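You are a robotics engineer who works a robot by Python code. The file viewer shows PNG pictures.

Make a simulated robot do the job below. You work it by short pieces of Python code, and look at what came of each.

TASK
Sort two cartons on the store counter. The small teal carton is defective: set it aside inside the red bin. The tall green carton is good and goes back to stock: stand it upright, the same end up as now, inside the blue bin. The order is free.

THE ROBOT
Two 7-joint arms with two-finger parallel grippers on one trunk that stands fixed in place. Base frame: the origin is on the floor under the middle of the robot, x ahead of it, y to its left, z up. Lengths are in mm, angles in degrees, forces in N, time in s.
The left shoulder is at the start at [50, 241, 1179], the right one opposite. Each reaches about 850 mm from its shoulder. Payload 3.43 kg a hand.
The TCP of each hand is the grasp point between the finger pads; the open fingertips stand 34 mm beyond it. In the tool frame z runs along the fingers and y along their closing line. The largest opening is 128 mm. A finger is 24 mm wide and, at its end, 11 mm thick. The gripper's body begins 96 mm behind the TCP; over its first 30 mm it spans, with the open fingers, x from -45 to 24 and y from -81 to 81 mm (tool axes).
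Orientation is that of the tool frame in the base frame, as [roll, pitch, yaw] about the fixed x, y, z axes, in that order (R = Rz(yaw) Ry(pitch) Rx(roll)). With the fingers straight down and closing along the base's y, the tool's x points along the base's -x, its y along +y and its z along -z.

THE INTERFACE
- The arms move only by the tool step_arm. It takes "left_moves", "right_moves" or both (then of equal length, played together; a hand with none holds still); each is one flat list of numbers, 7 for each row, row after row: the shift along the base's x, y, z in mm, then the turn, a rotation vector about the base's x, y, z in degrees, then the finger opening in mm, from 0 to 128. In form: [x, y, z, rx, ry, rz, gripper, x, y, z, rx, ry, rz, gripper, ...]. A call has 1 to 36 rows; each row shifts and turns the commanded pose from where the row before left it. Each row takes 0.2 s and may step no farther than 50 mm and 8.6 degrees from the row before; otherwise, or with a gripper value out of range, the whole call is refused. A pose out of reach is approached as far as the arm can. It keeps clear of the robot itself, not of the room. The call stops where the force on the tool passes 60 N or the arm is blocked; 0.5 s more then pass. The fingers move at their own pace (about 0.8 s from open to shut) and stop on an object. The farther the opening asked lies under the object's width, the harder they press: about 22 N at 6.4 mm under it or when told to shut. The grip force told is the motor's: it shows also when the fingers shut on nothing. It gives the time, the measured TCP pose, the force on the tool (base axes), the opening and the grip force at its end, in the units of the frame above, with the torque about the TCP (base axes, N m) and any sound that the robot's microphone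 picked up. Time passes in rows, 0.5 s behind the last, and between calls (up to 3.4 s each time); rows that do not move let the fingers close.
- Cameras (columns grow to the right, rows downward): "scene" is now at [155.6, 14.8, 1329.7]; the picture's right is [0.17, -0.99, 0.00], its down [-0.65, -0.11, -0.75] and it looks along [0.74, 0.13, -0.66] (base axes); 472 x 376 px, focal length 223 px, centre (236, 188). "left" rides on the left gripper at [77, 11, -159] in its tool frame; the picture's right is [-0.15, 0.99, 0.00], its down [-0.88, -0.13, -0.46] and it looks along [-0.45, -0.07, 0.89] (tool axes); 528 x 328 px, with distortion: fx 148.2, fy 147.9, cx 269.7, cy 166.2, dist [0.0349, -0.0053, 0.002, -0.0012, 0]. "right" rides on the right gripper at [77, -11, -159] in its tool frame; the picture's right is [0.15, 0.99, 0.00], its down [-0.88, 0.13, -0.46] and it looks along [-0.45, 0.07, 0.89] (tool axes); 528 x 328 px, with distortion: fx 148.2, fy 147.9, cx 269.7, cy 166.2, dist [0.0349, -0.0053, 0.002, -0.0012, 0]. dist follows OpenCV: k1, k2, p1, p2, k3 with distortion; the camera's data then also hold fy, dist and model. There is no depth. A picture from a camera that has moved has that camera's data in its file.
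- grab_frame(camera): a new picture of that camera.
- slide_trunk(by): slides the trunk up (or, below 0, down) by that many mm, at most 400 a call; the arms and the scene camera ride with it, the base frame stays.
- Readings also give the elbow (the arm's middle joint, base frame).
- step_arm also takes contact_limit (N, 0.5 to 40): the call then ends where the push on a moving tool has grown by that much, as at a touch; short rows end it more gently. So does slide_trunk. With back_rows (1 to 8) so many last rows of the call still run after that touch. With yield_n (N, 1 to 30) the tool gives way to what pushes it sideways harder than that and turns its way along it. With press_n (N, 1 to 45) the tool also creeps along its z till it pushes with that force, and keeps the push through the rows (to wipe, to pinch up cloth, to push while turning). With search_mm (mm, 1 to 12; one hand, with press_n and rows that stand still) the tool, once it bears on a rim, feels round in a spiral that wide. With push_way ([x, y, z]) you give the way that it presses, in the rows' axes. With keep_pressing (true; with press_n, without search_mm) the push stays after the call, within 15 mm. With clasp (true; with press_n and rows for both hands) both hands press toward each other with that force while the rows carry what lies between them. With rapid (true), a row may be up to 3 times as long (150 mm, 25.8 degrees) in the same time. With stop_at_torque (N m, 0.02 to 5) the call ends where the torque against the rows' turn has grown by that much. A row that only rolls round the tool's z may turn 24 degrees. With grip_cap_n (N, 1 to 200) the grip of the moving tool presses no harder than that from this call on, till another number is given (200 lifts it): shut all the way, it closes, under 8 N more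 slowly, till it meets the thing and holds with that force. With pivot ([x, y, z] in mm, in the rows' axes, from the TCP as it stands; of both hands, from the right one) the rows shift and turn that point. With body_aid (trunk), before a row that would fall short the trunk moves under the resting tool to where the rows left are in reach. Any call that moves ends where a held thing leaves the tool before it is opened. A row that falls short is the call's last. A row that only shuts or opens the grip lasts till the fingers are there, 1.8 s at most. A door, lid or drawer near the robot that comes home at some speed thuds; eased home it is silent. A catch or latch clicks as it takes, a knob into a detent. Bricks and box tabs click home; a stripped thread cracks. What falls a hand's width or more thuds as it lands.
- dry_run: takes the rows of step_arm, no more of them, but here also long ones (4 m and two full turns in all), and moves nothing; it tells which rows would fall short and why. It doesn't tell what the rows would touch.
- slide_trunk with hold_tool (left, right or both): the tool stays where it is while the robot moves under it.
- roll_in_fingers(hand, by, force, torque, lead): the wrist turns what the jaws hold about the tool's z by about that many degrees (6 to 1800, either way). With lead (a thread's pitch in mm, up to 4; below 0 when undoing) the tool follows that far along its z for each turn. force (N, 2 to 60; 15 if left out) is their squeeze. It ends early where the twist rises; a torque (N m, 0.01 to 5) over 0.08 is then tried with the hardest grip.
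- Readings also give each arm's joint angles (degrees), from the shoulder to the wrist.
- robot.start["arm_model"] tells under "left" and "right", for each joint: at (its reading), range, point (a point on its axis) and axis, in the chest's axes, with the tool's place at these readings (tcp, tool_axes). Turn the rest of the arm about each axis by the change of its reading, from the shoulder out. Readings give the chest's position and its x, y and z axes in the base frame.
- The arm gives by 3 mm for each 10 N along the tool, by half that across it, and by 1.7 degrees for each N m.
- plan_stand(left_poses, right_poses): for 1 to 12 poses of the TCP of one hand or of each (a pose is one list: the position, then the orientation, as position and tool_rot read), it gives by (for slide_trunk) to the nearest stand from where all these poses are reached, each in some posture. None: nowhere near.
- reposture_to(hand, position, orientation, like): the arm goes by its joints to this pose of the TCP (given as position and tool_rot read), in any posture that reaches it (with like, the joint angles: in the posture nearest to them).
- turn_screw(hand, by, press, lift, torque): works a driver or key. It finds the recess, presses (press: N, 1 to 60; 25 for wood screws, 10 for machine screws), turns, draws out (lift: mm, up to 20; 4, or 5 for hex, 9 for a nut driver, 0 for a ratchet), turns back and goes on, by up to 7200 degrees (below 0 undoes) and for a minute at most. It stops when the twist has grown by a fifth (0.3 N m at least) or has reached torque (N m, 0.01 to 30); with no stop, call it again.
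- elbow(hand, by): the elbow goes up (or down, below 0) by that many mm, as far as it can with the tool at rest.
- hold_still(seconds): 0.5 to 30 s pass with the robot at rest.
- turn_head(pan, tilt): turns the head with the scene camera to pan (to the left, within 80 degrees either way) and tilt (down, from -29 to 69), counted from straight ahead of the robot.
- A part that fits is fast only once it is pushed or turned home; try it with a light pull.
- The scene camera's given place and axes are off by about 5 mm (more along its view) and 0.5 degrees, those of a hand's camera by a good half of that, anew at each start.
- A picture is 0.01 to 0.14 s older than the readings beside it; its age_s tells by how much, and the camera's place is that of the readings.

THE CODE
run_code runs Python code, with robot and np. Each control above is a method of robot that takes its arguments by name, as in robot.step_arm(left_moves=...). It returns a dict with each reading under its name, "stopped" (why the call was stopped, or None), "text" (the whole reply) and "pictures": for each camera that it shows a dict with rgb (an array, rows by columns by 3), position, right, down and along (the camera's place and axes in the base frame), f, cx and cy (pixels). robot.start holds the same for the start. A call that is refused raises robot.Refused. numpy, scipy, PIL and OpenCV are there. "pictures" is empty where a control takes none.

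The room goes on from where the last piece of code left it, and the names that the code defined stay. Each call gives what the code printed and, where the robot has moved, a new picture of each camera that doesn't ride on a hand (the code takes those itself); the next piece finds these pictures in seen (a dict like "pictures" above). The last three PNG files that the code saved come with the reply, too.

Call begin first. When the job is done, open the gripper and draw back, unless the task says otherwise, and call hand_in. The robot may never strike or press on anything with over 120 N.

Request:
begin()

```text
The code runs in /workdir/runs/start0.
clock: 0.0
left_position: [352.0, 264.4, 1187.8]
left_tool_rot: [-179.9, 0.0, -180.0]
left_ft_force: [-0.8, 0.2, 0.1]
left_wrist_torque: [0.0, 0.02, 0.0]
left_width: 127.9
left_finger_force: 0.1
left_joint angles: [-19.8, 131.0, 49.5, 108.2, 133.7, -96.4, 45.6]
left_elbow: [135.2, 465.4, 1376.7]
right_position: [366.9, -65.5, 1193.2]
right_tool_rot: [179.8, -0.1, 180.0]
right_ft_force: [-0.4, 0.8, -0.7]
right_wrist_torque: [0.01, 0.03, 0.03]
right_width: 127.9
right_finger_force: 0.1
right_joint angles: [113.5, 20.8, -71.2, 95.3, -63.5, 113.0, -96.2]
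right_elbow: [320.6, -333.9, 1302.0]
trunk travel left (down, up): [-350.0, 51.0]
chest position: [-0.3, -0.7, 1178.6]
chest axes: [[1.0, 0.0, 0.0], [0.0, 1.0, 0.0], [0.0, 0.0, 1.0]]
head pan, tilt: [9.8, 41.2]
at 0 s; pictures: scene
```

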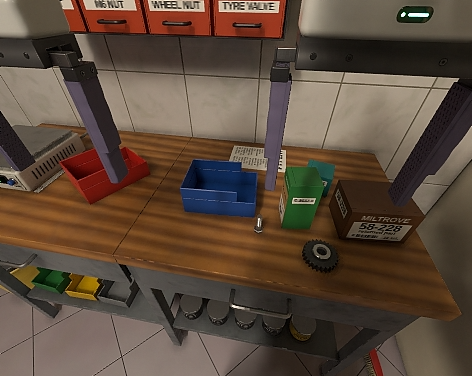

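```python
from PIL import Image
import cv2
def save(p,name,s=3):
    im=Image.fromarray(np.asarray(p['rgb']).astype(np.uint8))
    im=im.resize((im.width*s,im.height*s),Image.LANCZOS); im.save(name)
print(robot.start.keys())
print(robot.start['arm_model'])
P={}
for c in ['scene','left','right']:
    r=robot.grab_frame(camera=c)
    P[c]=r['pictures'][c]
    print(c,{k:v for k,v in P[c].items() if k!='rgb'})
    save(P[c],c+'.png')
```

```text
dict_keys(['stopped', 'text', 'clock', 'left_position', 'left_tool_rot', 'left_ft_force', 'left_wrist_torque', 'left_width', 'left_finger_force', 'left_joint angles', 'left_elbow', 'right_position', 'right_tool_rot', 'right_ft_force', 'right_wrist_torque', 'right_width', 'right_finger_force', 'right_joint angles', 'right_elbow', 'trunk travel left (down, up)', 'chest position', 'chest axes', 'head pan, tilt', 'pictures', 'arm_model'])
{'left': {'at': [-19.76, 130.98, 49.46, 108.21, 133.67, -96.37, 45.58], 'range': [[-66.0, 170.0], [-23.0, 147.0], [-147.0, 147.0], [2.0, 144.0], [-164.0, 164.0], [-115.0, 115.0], [-172.0, 172.0]], 'point': [[50.0, 176.7, 0.0], [50.0, 241.1, 0.0], [70.6, 311.4, 57.4], [134.9, 465.2, 197.7], [210.9, 408.3, 222.1], [352.9, 263.6, 244.8], [352.9, 263.6, 189.8]], 'axis': [[0.0, -1.0, 0.0], [0.9411, 0.0, -0.3381], [-0.2218, -0.7549, -0.6172], [0.5493, 0.4262, -0.7187], [-0.696, 0.7094, -0.1112], [-0.7138, -0.7003, -0.0001], [-0.0003, 0.0001, 1.0]], 'slides': [False, False, False, False, False, False, False], 'tcp': [353.0, 263.6, 8.8], 'tool_axes': [[-1.0, -0.0005, -0.0003], [-0.0005, 1.0, -0.0001], [0.0003, -0.0001, -1.0]]}, 'right': {'at': [113.48, 20.79, -71.25, 95.3, -63.52, 113.01, -96.2], 'range': [[-66.0, 170.0], [-23.0, 147.0], [-147.0, 147.0], [2.0, 144.0], [-164.0, 164.0], [-115.0, 115.0], [-172.0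, 172.0]], 'point': [[50.0, -176.8, 0.0], [50.0, -241.2, 0.0], [129.7, -274.2, 34.6], [319.4, -333.5, 124.0], [346.5, -251.2, 169.9], [366.9, -64.6, 250.0], [366.9, -64.5, 195.0]], 'axis': [[0.0, -1.0, 0.0], [0.3984, 0.0, -0.9172], [0.8575, -0.355, 0.3724], [-0.4819, -0.3005, 0.8231], [0.1002, 0.9143, 0.3925], [-0.994, 0.1091, -0.0004], [0.0006, 0.0016, -1.0]], 'slides': [False, False, False, False, False, False, False], 'tcp': [367.0, -64.3, 14.0], 'tool_axes': [[-1.0, 0.0011, -0.0006], [0.0011, 1.0, 0.0016], [0.0006, 0.0016, -1.0]]}}
scene {'position': array([ 155.6,   14.8, 1329.7]), 'right': array([ 0.1697, -0.9855,  0.    ]), 'down': array([-0.6489, -0.1117, -0.7526]), 'along': array([ 0.7417,  0.1277, -0.6585]), 'f': 222.8, 'cx': 236.0, 'cy': 188.0, 'age_s': 0.094}
left {'position': array([ 274.9,  275.4, 1347.7]), 'right': array([ 0.1467,  0.9892, -0.0012]), 'down': array([ 0.8801, -0.1299,  0.4567]), 'along': array([ 0.4516, -0.068 , -0.8896]), 'f': 148.2, 'cx': 269.7, 'cy': 166.2, 'fy': 147.9, 'dist': array([ 0.0349, -0.0053,  0.002 , -0.0012,  0.    ]), 'model': 'radial', 'age_s': 0.095}
right {'position': array([ 289.5,  -76.7, 1352. ]), 'right': array([-0.1458,  0.9893,  0.0012]), 'down': array([0.8802, 0.1291, 0.4567]), 'along': array([ 0.4516,  0.0677, -0.8896]), 'f': 148.2, 'cx': 269.7, 'cy': 166.2, 'fy': 147.9, 'dist': array([ 0.0349, -0.0053,  0.002 , -0.0012,  0.    ]), 'model': 'radial', 'age_s': 0.101}
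at 0 s; pictures: scene.png, left.png, right.png
```

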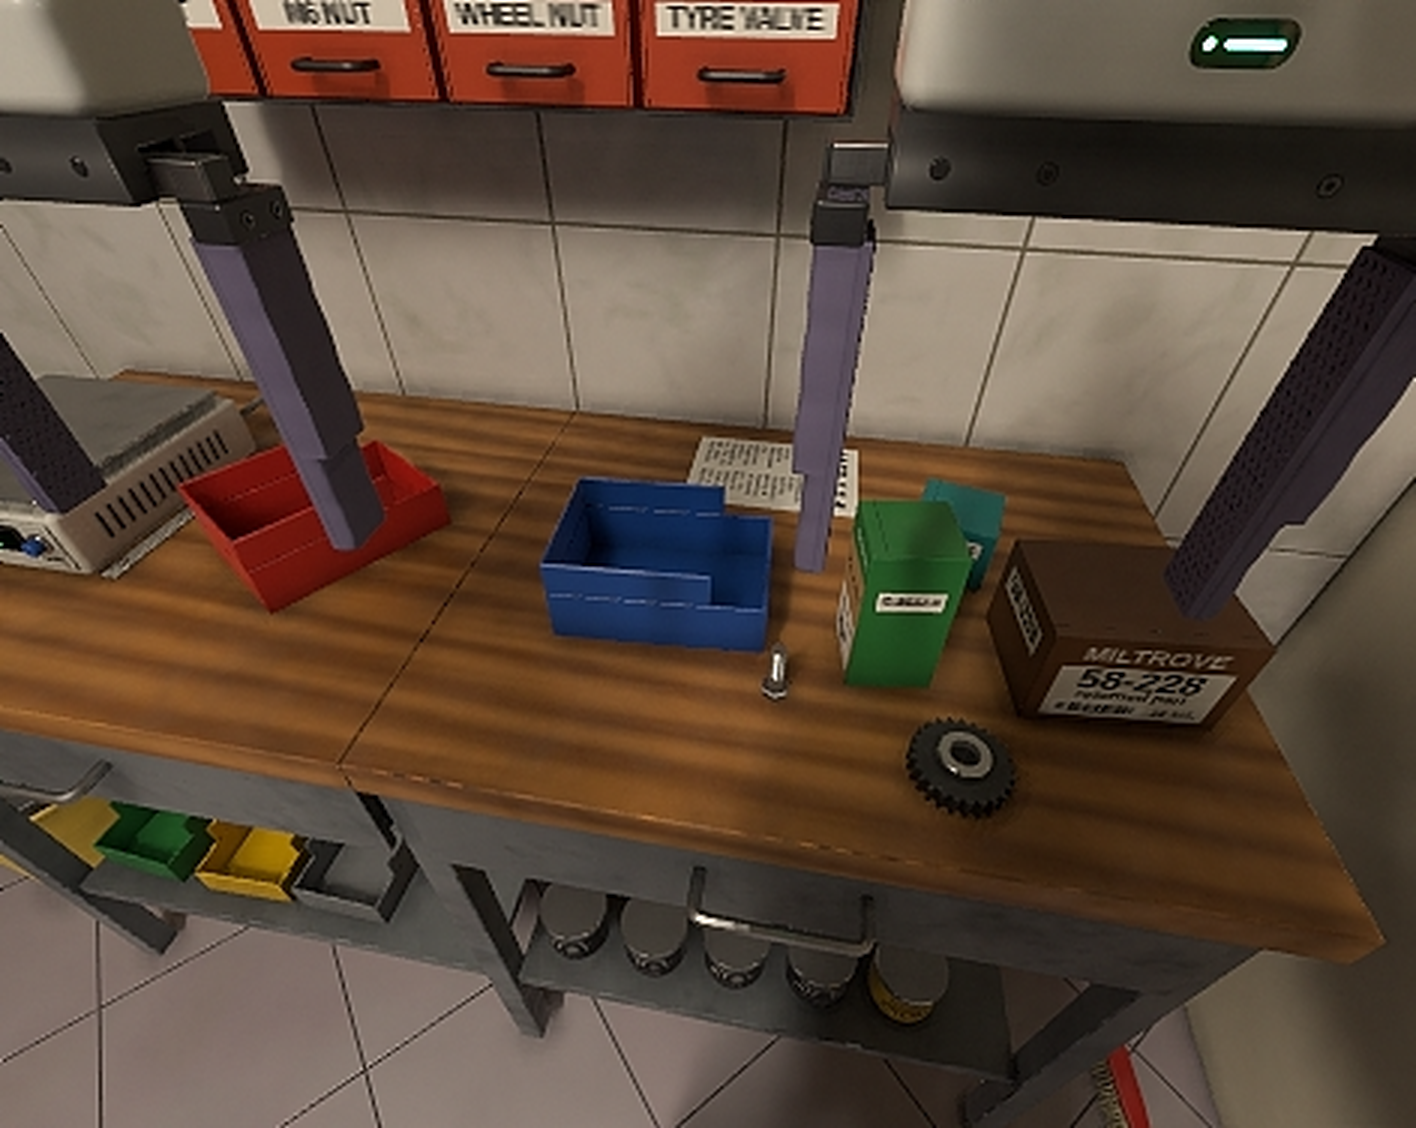

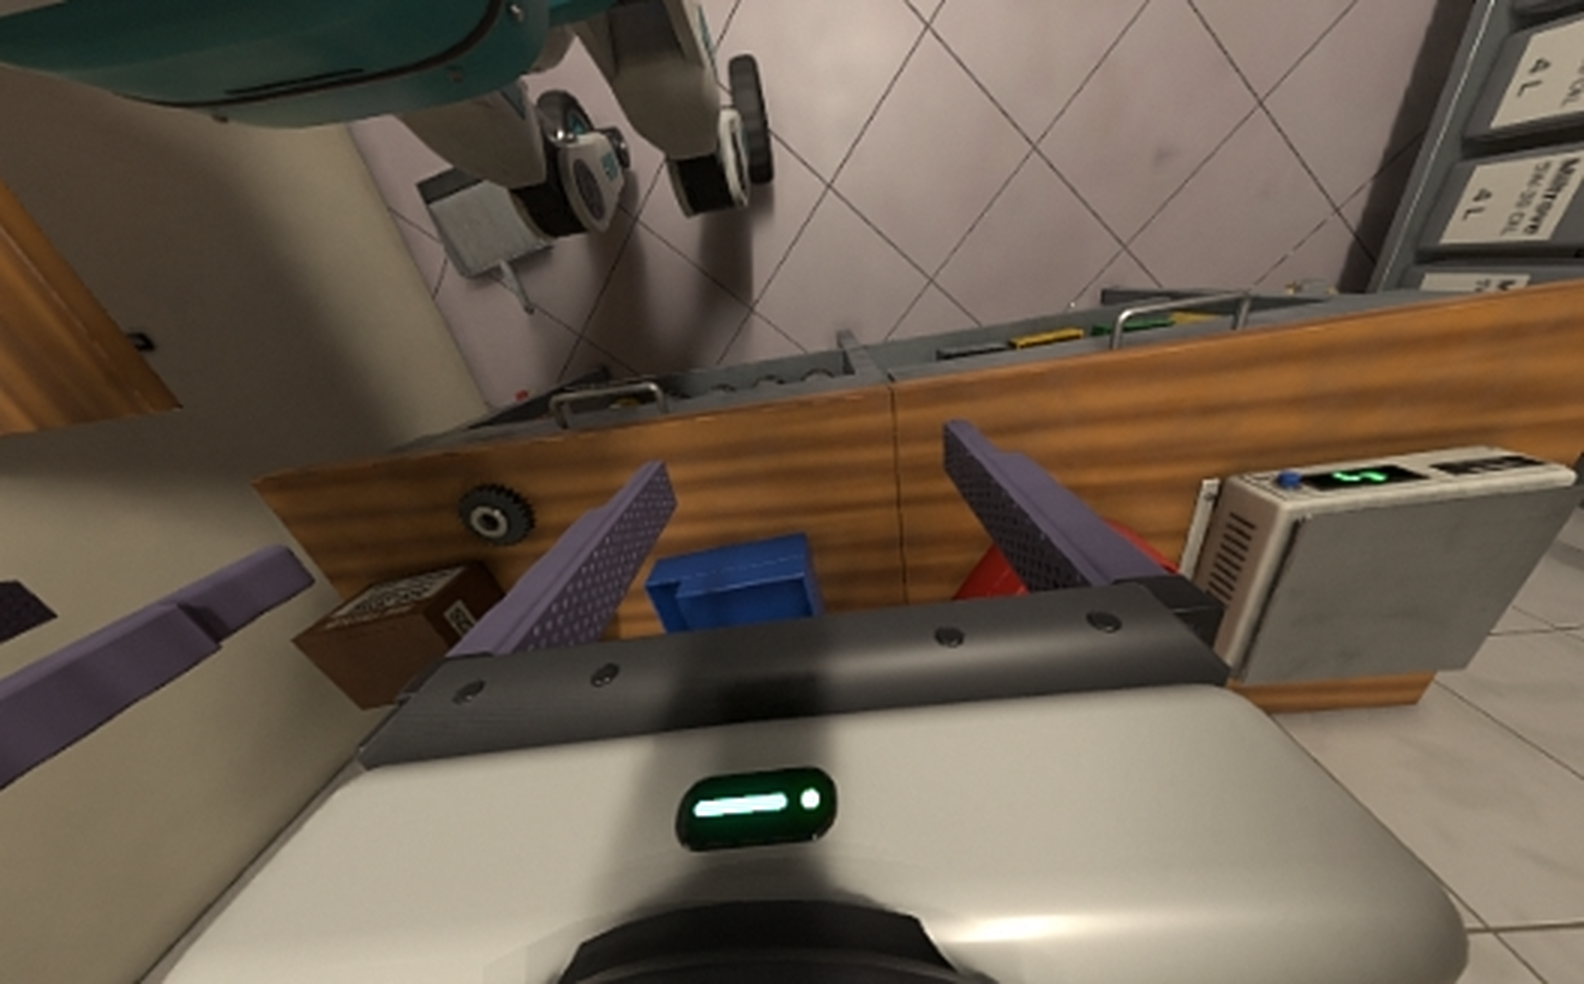

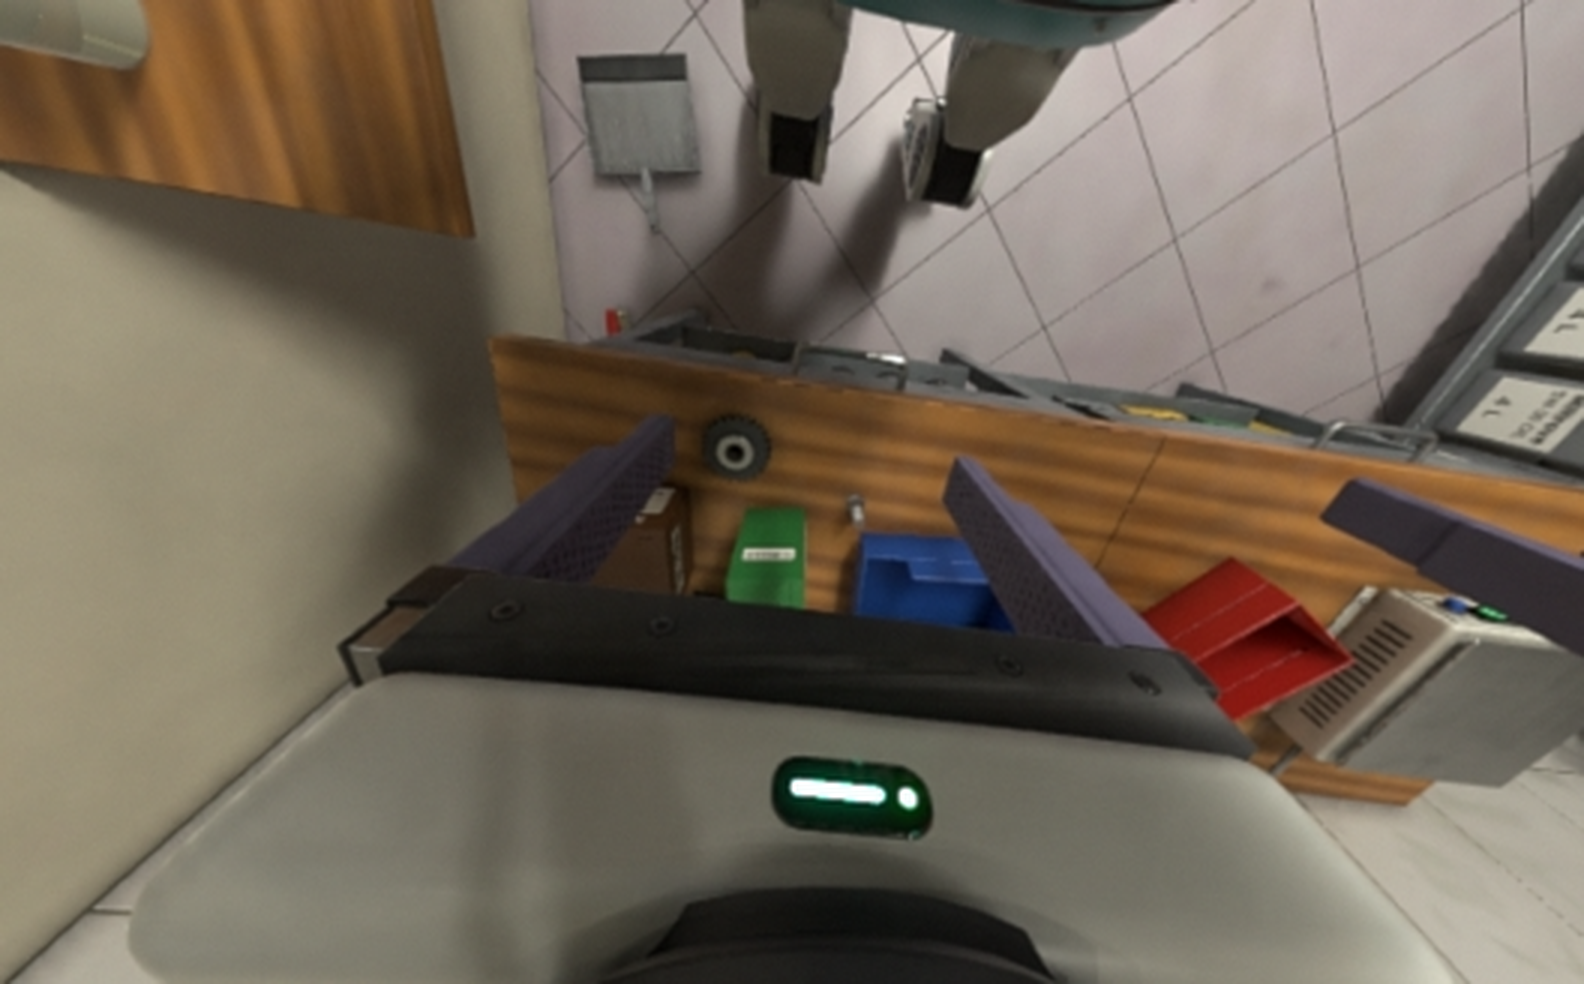

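```python
from scipy.spatial.transform import Rotation as Rot
def ray(p,u,v,s=3):
    u=(u+0.5)/s-0.5; v=(v+0.5)/s-0.5
    if 'dist' in p:
        K=np.array([[p['f'],0,p['cx']],[0,p['fy'],p['cy']],[0,0,1]])
        x,y=cv2.undistortPointsIter(np.array([[[u,v]]],float),K,np.array(p['dist']),None,None,(3,100,1e-8))[0,0]
    else:
        x=(u-p['cx'])/p['f']; y=(v-p['cy'])/p['f']
    d=x*np.array(p['right'])+y*np.array(p['down'])+np.array(p['along'])
    return np.array(p['position'],float),d/np.linalg.norm(d)
def tri(obs,s=3):
    A=np.zeros((3,3));b=np.zeros(3);R=[]
    for p,u,v in obs:
        o,d=ray(p,u,v,s);M=np.eye(3)-np.outer(d,d);A+=M;b+=M@o;R.append((o,M))
    X=np.linalg.solve(A,b)
    return X.round(1),[round(float(np.linalg.norm(M@(X-o))),1) for o,M in R]
def onz(p,u,v,z,s=3):
    o,d=ray(p,u,v,s);return (o+d*(z-o[2])/d[2]).round(1)
def proj(p,X,s=3):
    X=np.atleast_2d(np.array(X,float))-np.array(p['position'])
    c=np.stack([X@p['right'],X@p['down'],X@p['along']],1)
    if 'dist' in p:
        K=np.array([[p['f'],0,p['cx']],[0,p['fy'],p['cy']],[0,0,1]])
        uv=cv2.projectPoints(c,np.zeros(3),np.zeros(3),K,np.array(p['dist']))[0][:,0]
    else:
        uv=c[:,:2]/c[:,2:]*p['f']+[p['cx'],p['cy']]
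    return (uv+0.5)*s-0.5
S,L,R_=P['scene'],P['left'],P['right']
print('gear',tri([(S,962,757),(R_,733,452),(L,486,522)]))
print('corner',tri([(S,1385,940),(R_,491,340),(L,255,485)]))
print('seam',tri([(S,343,765),(R_,1164,437),(L,892,380)]))
print('green fl bot',tri([(S,846,684),(R_,805,508)]))
print('green fr bot',tri([(S,930,686),(R_,747,508)]))
print('blue fr bot',tri([(S,765,650),(R_,863,534)]))
print('blue fl bot',tri([(S,556,634),(L,805,535)]))
print('red f bot',tri([(S,274,611),(R_,1231,558)]))
print('red l top',tri([(S,180,487),(R_,1353,661)]))
```

```text
gear (array([ 476.3, -132.1,  888.6]), [8.8, 3.1, 5.9])
corner (array([ 403.2, -396.4,  855.9]), [6.1, 2.0, 6.1])
seam (array([395.1, 347.2, 863.3]), [1.8, 4.5, 4.5])
green fl bot (array([560.1, -42.8, 844.7]), [0.0, 0.0])
green fr bot (array([ 569.3, -117.4,  847. ]), [0.6, 0.6])
blue fr bot (array([580.4,  35.5, 855.5]), [1.6, 1.6])
blue fl bot (array([559.7, 227.5, 870.1]), [5.8, 5.8])
red f bot (array([545.7, 520.9, 856.4]), [0.9, 0.9])
red l top (array([616.2, 635.5, 945. ]), [0.0, 0.0])
at 0 s; pictures: none, as the robot has not moved
```

```python
Z=860
for n,u,v in [('back r',1125,462),('back seam',577,410),('front r',1385,940),('front seam',343,765),('green fl',846,684),('green fr',930,686),('teal fr bot',978,590),('brown fl',1020,716),('brown fr',1210,727),('brown bl',988,620),('blue fl',556,634),('blue fr',765,650),('red f',274,611),('red r',450,523),('bolt',776,690)]:
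    print(n,onz(S,u,v,Z))
r=robot.turn_head(pan=-35,tilt=25); save(r['pictures']['scene'],'a.png',2)
r=robot.turn_head(pan=0,tilt=5); save(r['pictures']['scene'],'b.png',2)
r=robot.turn_head(pan=-70,tilt=30); save(r['pictures']['scene'],'c.png',2)
r=robot.turn_head(pan=5,tilt=40)
```

```text
back r [ 975.8 -390.8  860. ]
back seam [988.9 352.8 860. ]
front r [ 394.3 -390.1  860. ]
front seam [397.2 351.7 860. ]
green fl [547.3 -41.  860. ]
green fr [ 557.7 -114.3  860. ]
teal fr bot [ 693.1 -172.   860. ]
brown fl [ 537.7 -187.1  860. ]
brown fr [ 553.1 -341.6  860. ]
brown bl [ 650.5 -176.1  860. ]
blue fl [561.3 232.8 860. ]
blue fr [575.   34.1 860. ]
red f [543.5 518.3 860. ]
red r [706.4 411.8 860. ]
bolt [530.2  19.5 860. ]
Traceback (most recent call last):
  File "code3", line 5, in <module>
    r=robot.turn_head(pan=-35,tilt=25); save(r['pictures']['scene'],'a.png',2)
                                             ~~~~~~~~~~~~~^^^^^^^^^
KeyError: 'scene'
at 2 s; pictures: scene
```

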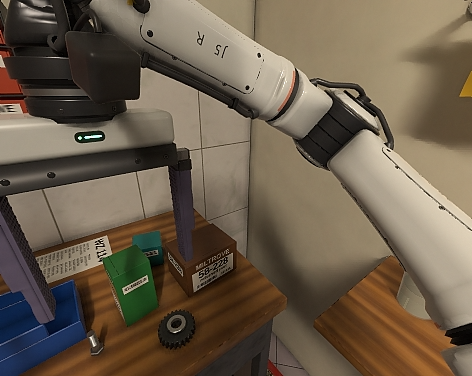

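```python
def grab(c,name=None,s=3):
    p=robot.grab_frame(camera=c)['pictures'][c]
    if name: save(p,name,s)
    return p
S1=grab('scene','a.png',2)
r=robot.turn_head(pan=5,tilt=0); S2=grab('scene','b.png',2)
r=robot.turn_head(pan=-70,tilt=30); S3=grab('scene','c.png',2)
r=robot.turn_head(pan=5,tilt=40)
print(r['text'])
```

```text
clock: 6.7
left_position: [352.0, 264.4, 1187.8]
left_tool_rot: [-179.9, 0.0, -180.0]
left_ft_force: [0.1, 0.1, -0.2]
left_wrist_torque: [0.01, 0.0, 0.03]
left_width: 127.9
left_finger_force: 0.1
left_joint angles: [-19.8, 131.0, 49.5, 108.2, 133.7, -96.4, 45.6]
left_elbow: [135.2, 465.4, 1376.7]
right_position: [366.9, -65.4, 1193.3]
right_tool_rot: [179.8, -0.1, 180.0]
right_ft_force: [0.7, -0.5, -0.4]
right_wrist_torque: [0.02, 0.03, 0.01]
right_width: 127.9
right_finger_force: 0.1
right_joint angles: [113.5, 20.8, -71.2, 95.3, -63.5, 113.0, -96.2]
right_elbow: [320.6, -333.9, 1302.0]
trunk travel left (down, up): [-350.0, 51.0]
chest position: [-0.3, -0.7, 1178.7]
chest axes: [[1.0, 0.0, 0.0], [0.0, 1.0, 0.0], [0.0, 0.0, 1.0]]
head pan, tilt: [5.0, 40.1]
at 7 s; pictures: scene, a.png, b.png, c.png
```

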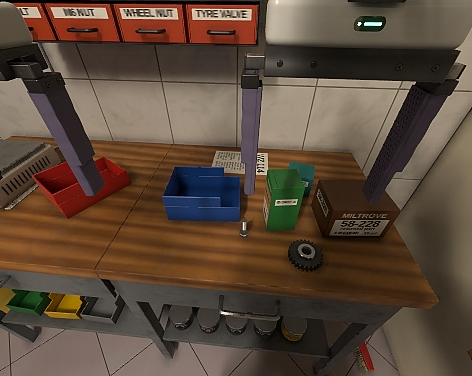

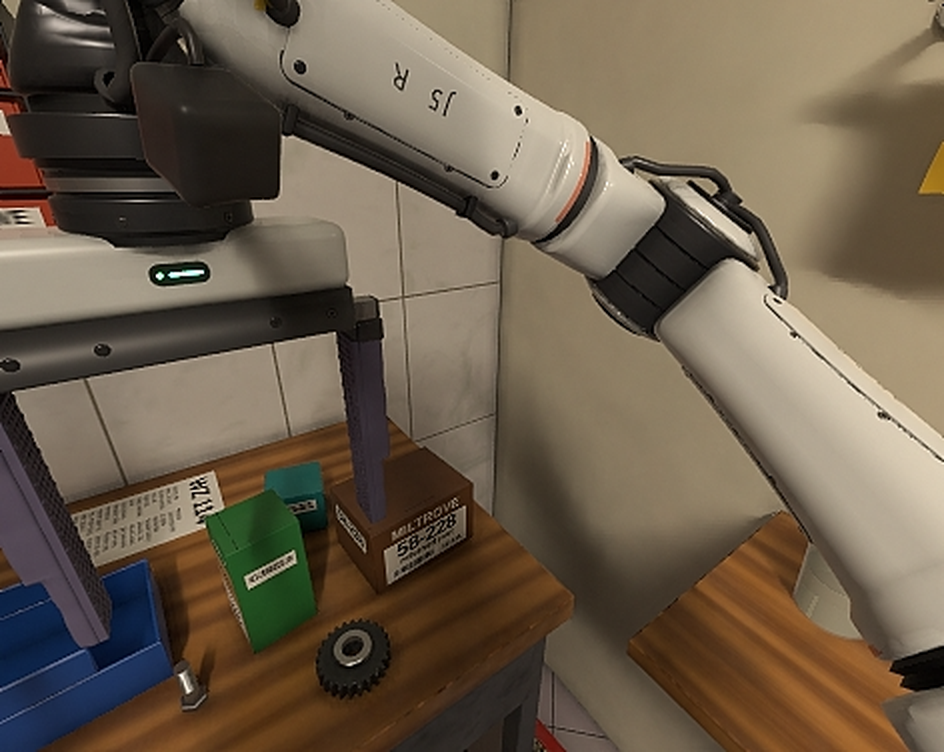

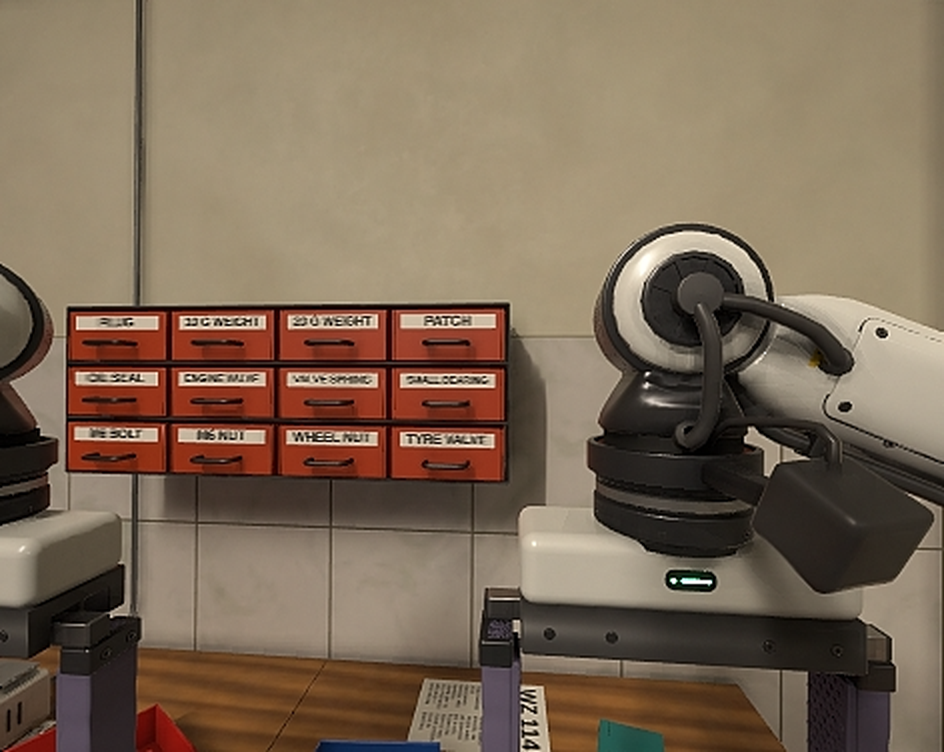

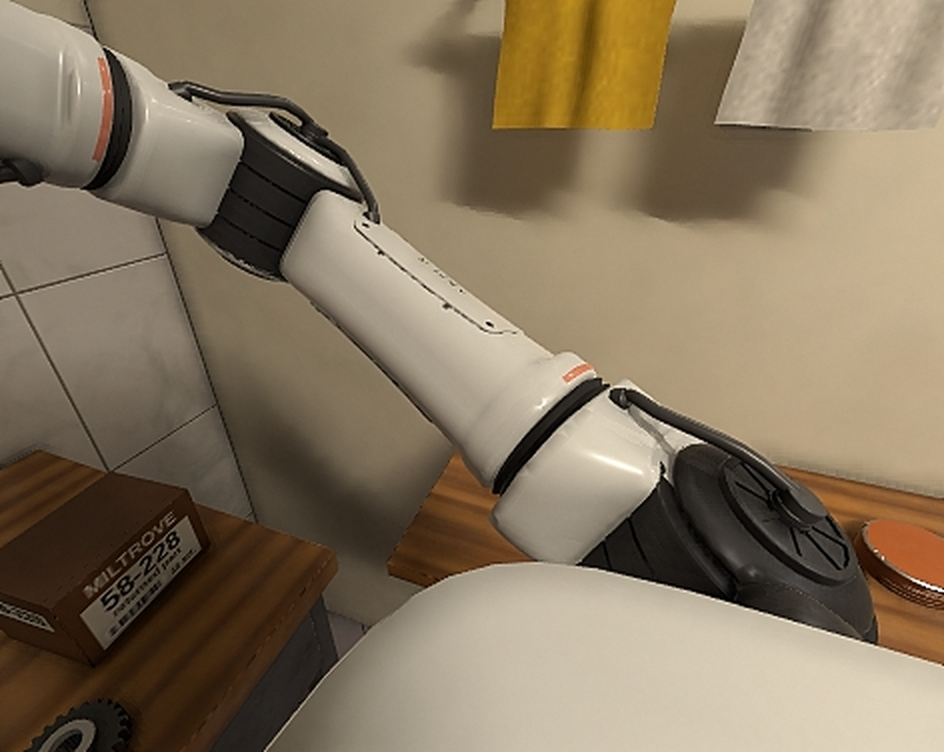

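```python
RD=np.diag([-1.,1,-1])
def ori(tilt=0,yaw=0,roll=0):
    # tilt forward about y, then yaw about z; roll about the tool z
    return (Rot.from_euler('z',yaw,degrees=True)*Rot.from_euler('y',-tilt,degrees=True)).as_matrix()@RD@Rot.from_euler('z',roll,degrees=True).as_matrix()
def eul(R): return list(Rot.from_matrix(R).as_euler('xyz',degrees=True))
last=r
G={'left':128,'right':128}
def pose(h):
    return np.array(last[h+'_position'],float),Rot.from_euler('xyz',last[h+'_tool_rot'],degrees=True).as_matrix()
def rows_to(p0,R0,p1,R1,g,step=30,ang=6):
    dp=np.array(p1,float)-p0; rv=Rot.from_matrix(R1@R0.T).as_rotvec(degrees=True)
    n=max(1,int(np.ceil(max(np.linalg.norm(dp)/step,np.linalg.norm(rv)/ang))))
    return [list(dp/n)+list(rv/n)+[g] for _ in range(n)]
def flat(rows): return [float(x) for r in rows for x in r]
def show(r,h):
    print(h,'stop:',r['stopped'],'pos',r[h+'_position'],'rot',r[h+'_tool_rot'],'F',r[h+'_ft_force'],'T',r[h+'_wrist_torque'],'w',r[h+'_width'],'gf',r[h+'_finger_force'],'\n   q',r[h+'_joint angles'],'elb',r[h+'_elbow'],'chest',r['chest position'])
    for l in r['text'].split('\n'):
        if not l.startswith(('left_','right_','clock','trunk travel','chest','head pan')): print('   >>',l)
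def plan(h,wps,g=None,step=30,ang=6):
    p,R=pose(h); rows=[]
    g=G[h] if g is None else g
    for p1,R1 in wps:
        R1=R if R1 is None else R1
        rows+=rows_to(p,R,p1,R1,g,step,ang); p=np.array(p1,float);R=R1
    return rows
def dry(h,wps,**k):
    rows=plan(h,wps,**k)
    r=robot.dry_run(**{h+'_moves':flat(rows)}); print(len(rows),r['text']); return r
def go(h,wps,g=None,step=30,ang=6,**kw):
    global last
    rows=plan(h,wps,g,step,ang)
    if g is not None: G[h]=g
    for i in range(0,len(rows),36):
        last=robot.step_arm(**{h+'_moves':flat(rows[i:i+36])},**kw)
        if last['stopped']: break
    show(last,h); return last
def grip(h,g,n=1,**kw):
    global last
    G[h]=g
    last=robot.step_arm(**{h+'_moves':[0,0,0,0,0,0,g]*n},**kw); show(last,h); return last
dry('right',[([560,-120,1170],ori(15))])
dry('left',[([560,450,1170],ori(20,20))])
```

```text
7 every row is in reach
10 every row is in reach
at 7 s; pictures: scene
```

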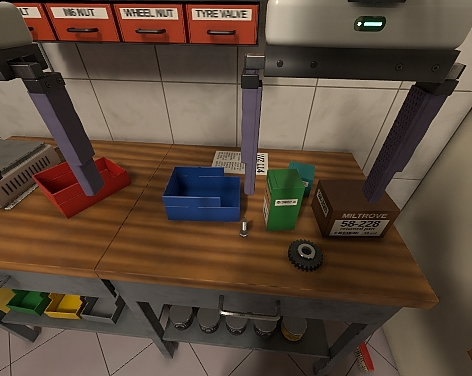

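```python
go('right',[([560,-120,1170],ori(15))])
go('left',[([560,450,1170],ori(20,20))])
R1=grab('right','a.png');L1=grab('left','b.png');S4=grab('scene','c.png')
```

```text
right stop: None pos [561.1, -120.1, 1171.0] rot [-179.8, 15.0, -179.8] F [0.5, 0.3, 0.7] T [0.01, -0.06, -0.02] w 127.9 gf 0.0 
   q [117.5, 21.9, -92.3, 72.6, -79.7, 95.9, -129.2] elb [311.7, -338.8, 1313.3] chest [-0.3, -0.7, 1178.4]
   >> right joints allow a turn about the tool's z of: [320.0, -40.0]
left stop: None pos [561.0, 452.1, 1169.0] rot [179.9, 19.9, -160.1] F [0.4, 0.5, 0.6] T [0.04, 0.02, 0.0] w 127.9 gf 0.1 
   q [-36.1, 132.4, 40.3, 71.6, 112.6, -79.3, 30.7] elb [190.1, 459.8, 1345.4] chest [-0.4, -0.7, 1178.4]
   >> left joints allow a turn about the tool's z of: [200.0, -150.0]
at 11 s; pictures: scene, a.png, b.png, c.png
```

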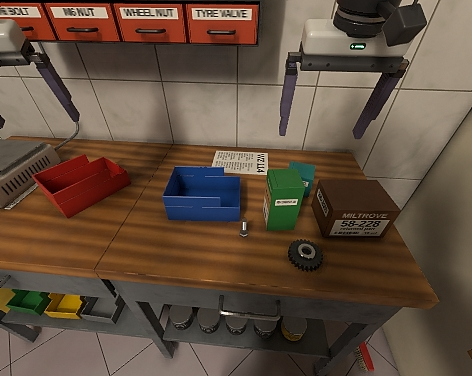

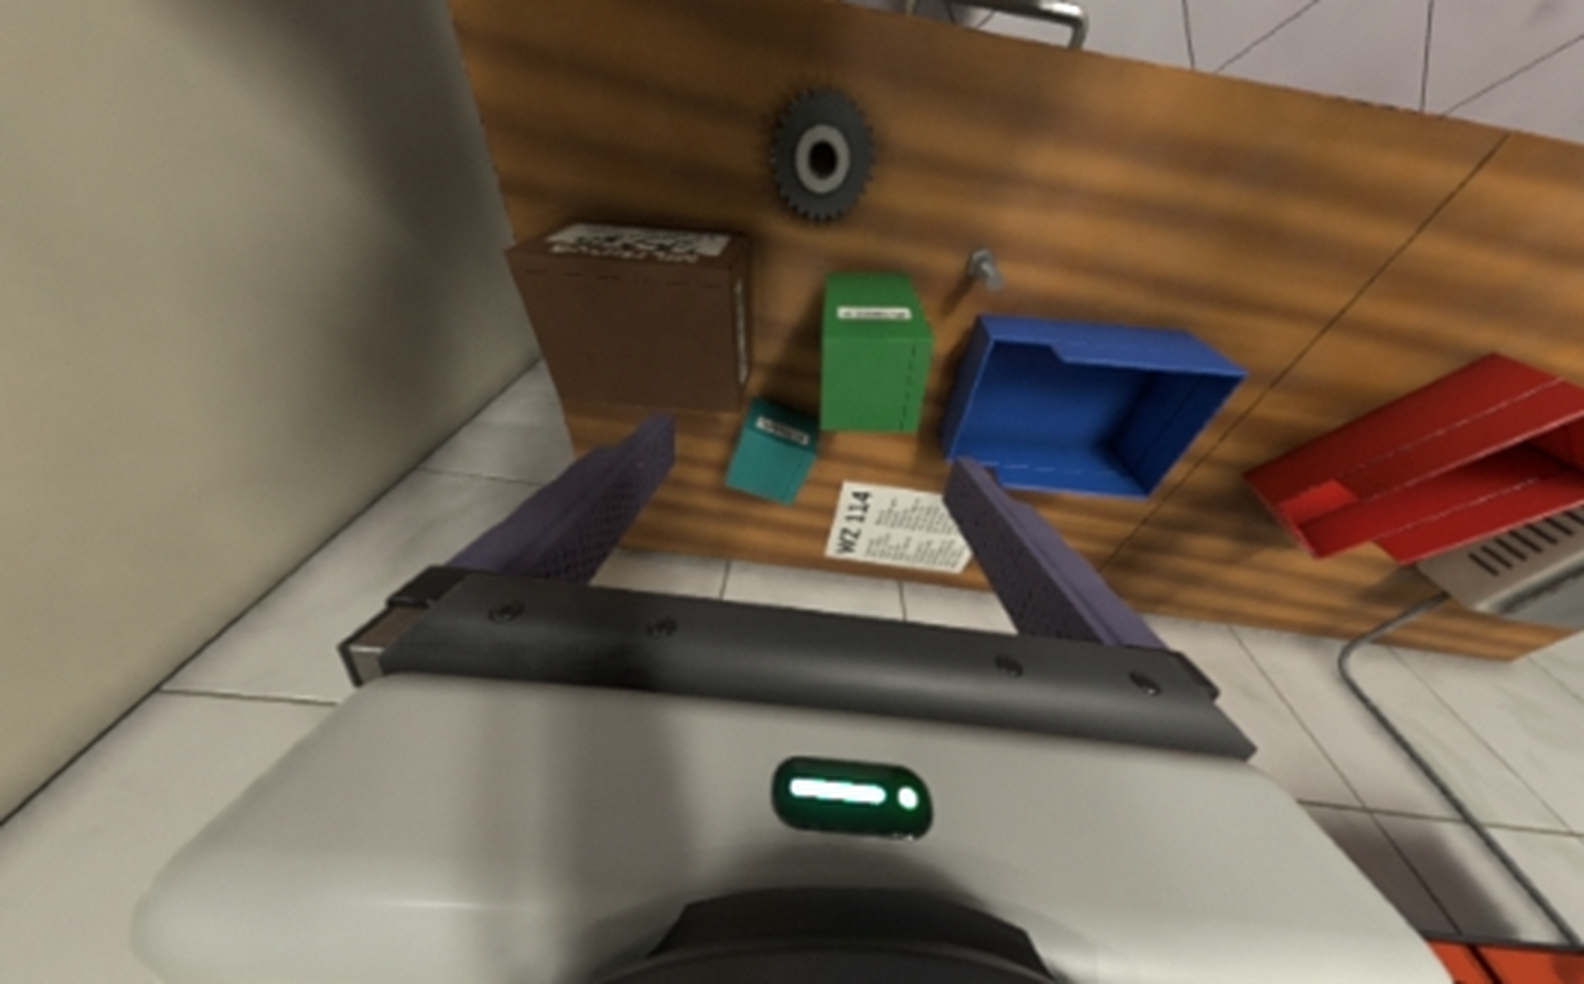

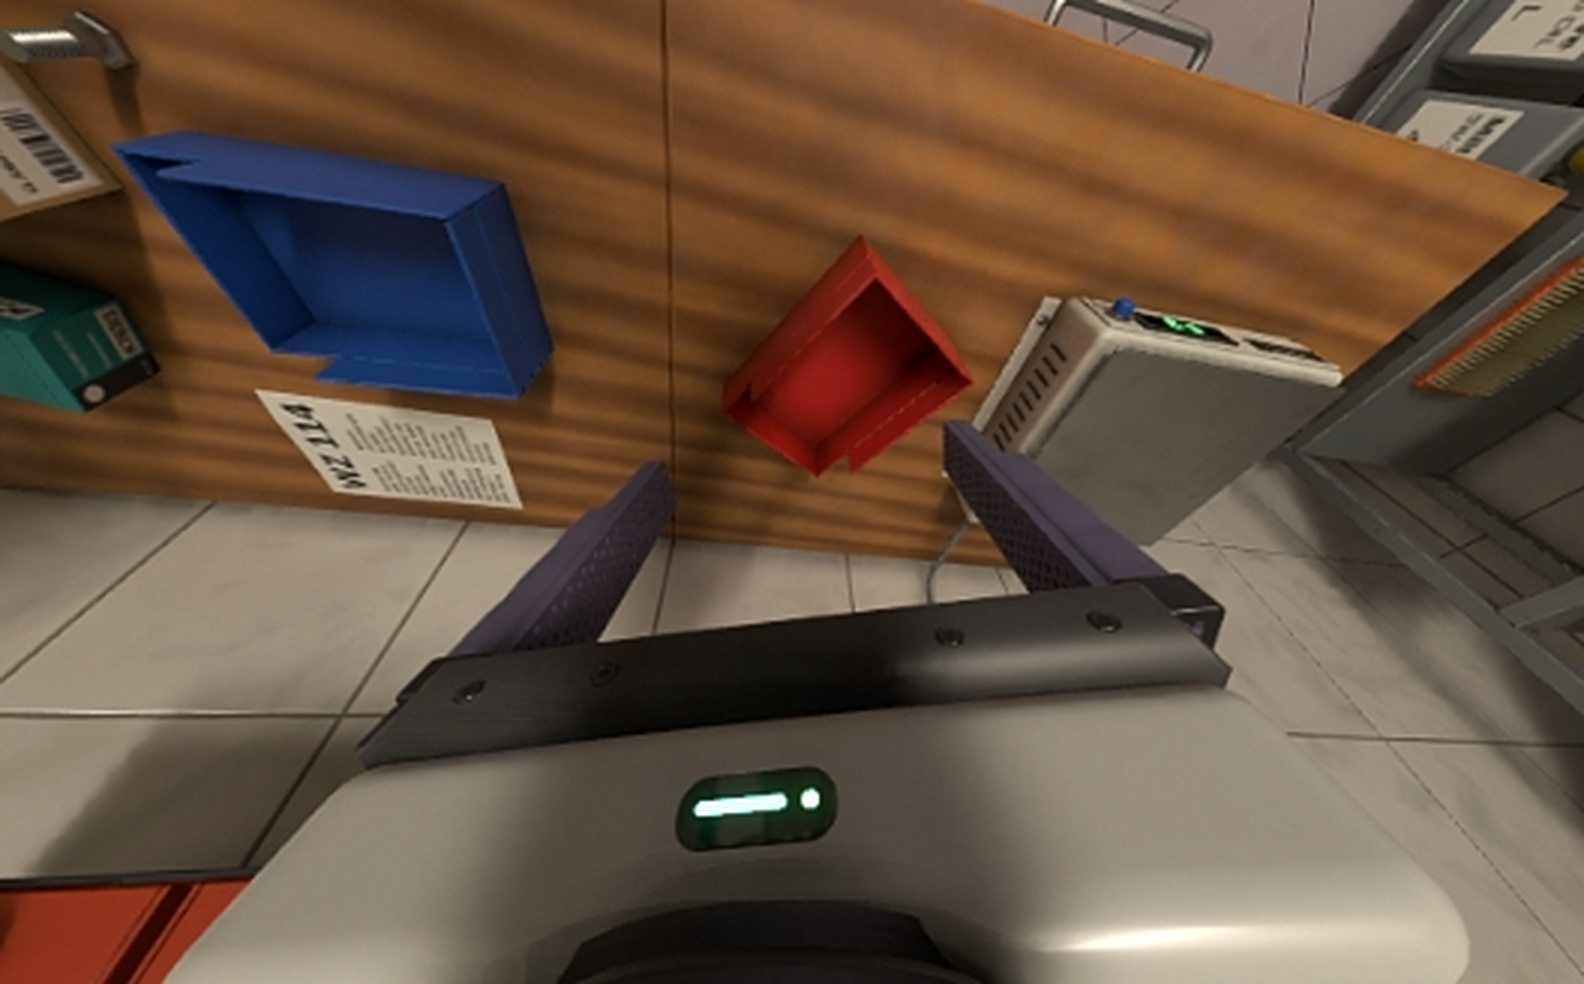

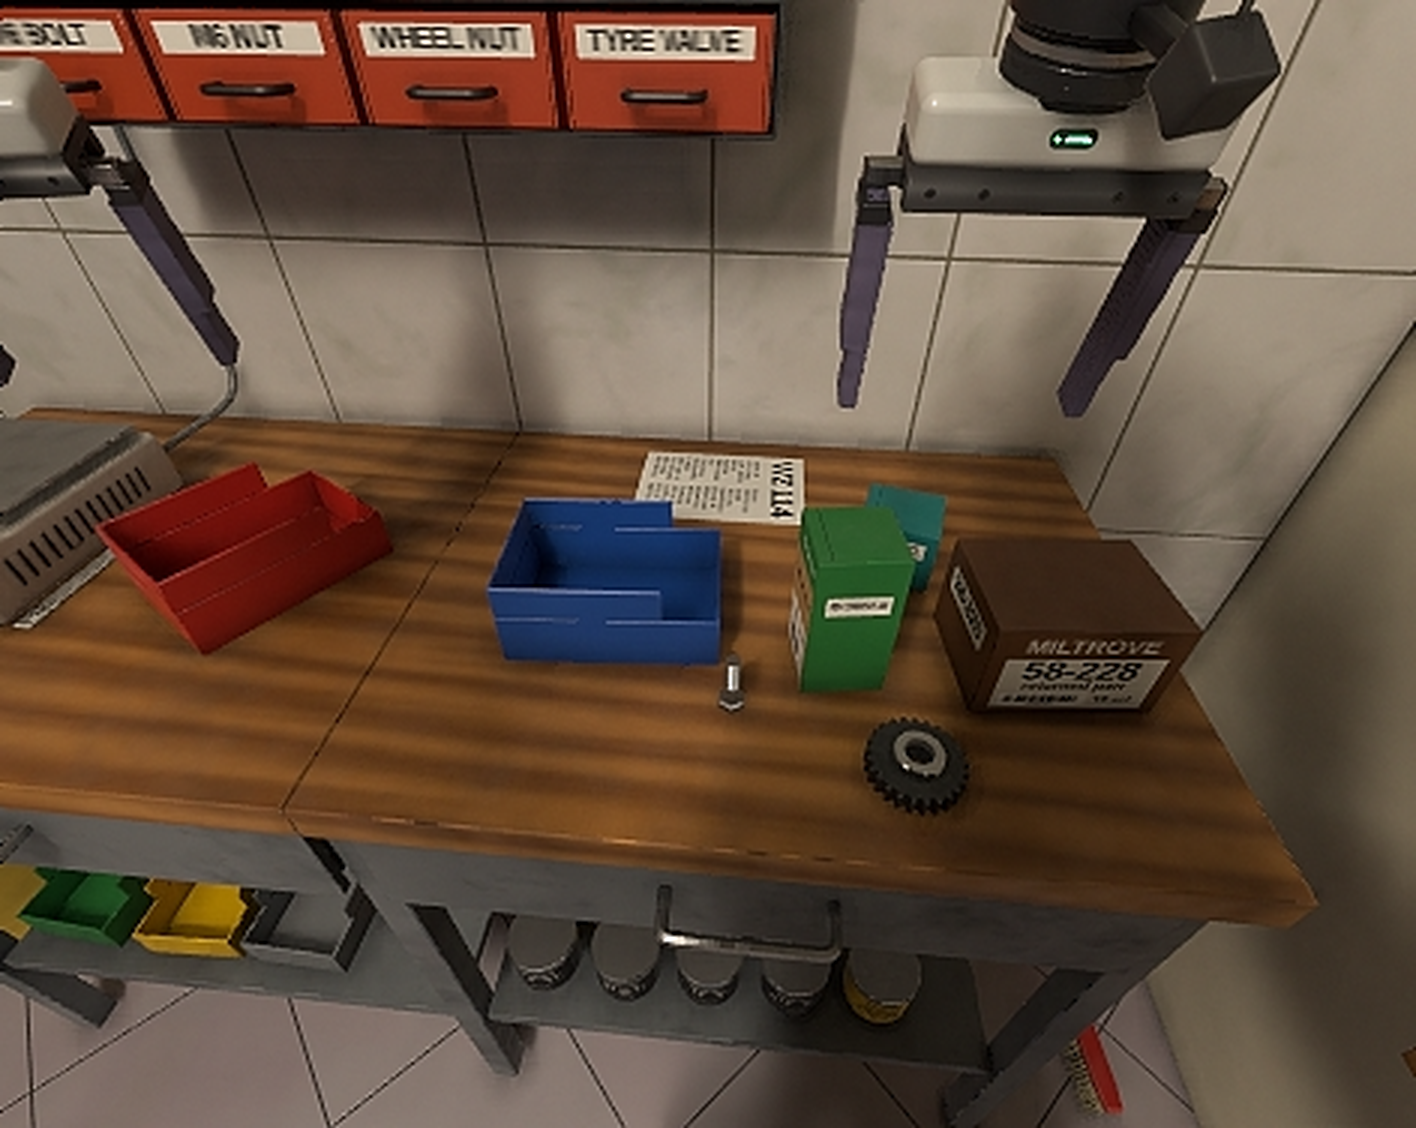

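```python
from PIL import ImageDraw
def crop(p,box,name,k=3,pts=None,lines=None,gam=0.8):
    # box in 3x coords; output has ticks in 3x coords
    x0,y0,x1,y1=box
    a=np.asarray(p['rgb']).astype(float)/255
    im=Image.fromarray((a**gam*255).astype(np.uint8))
    im=im.resize((int((x1-x0)*k),int((y1-y0)*k)),Image.BICUBIC,box=(x0/3,y0/3,x1/3,y1/3))
    d=ImageDraw.Draw(im)
    for x in range((x0//50+1)*50,x1,50): d.line([((x-x0)*k,0),((x-x0)*k,10)],fill='yellow');d.text(((x-x0)*k+2,10),str(x),fill='yellow')
    for y in range((y0//50+1)*50,y1,50): d.line([(0,(y-y0)*k),(10,(y-y0)*k)],fill='yellow');d.text((12,(y-y0)*k),str(y),fill='yellow')
    if lines is not None:
        for A,B in lines:
            uv=(proj(p,np.linspace(A,B,8))+0.5-[x0,y0])*k
            d.line([tuple(x) for x in uv],fill='magenta')
    im.save(name)
crop(R1,(690,240,1020,540),'a.png',4)
crop(S4,(740,450,1000,720),'b.png',4)
```

```text
at 11 s; pictures: a.png, b.png
```

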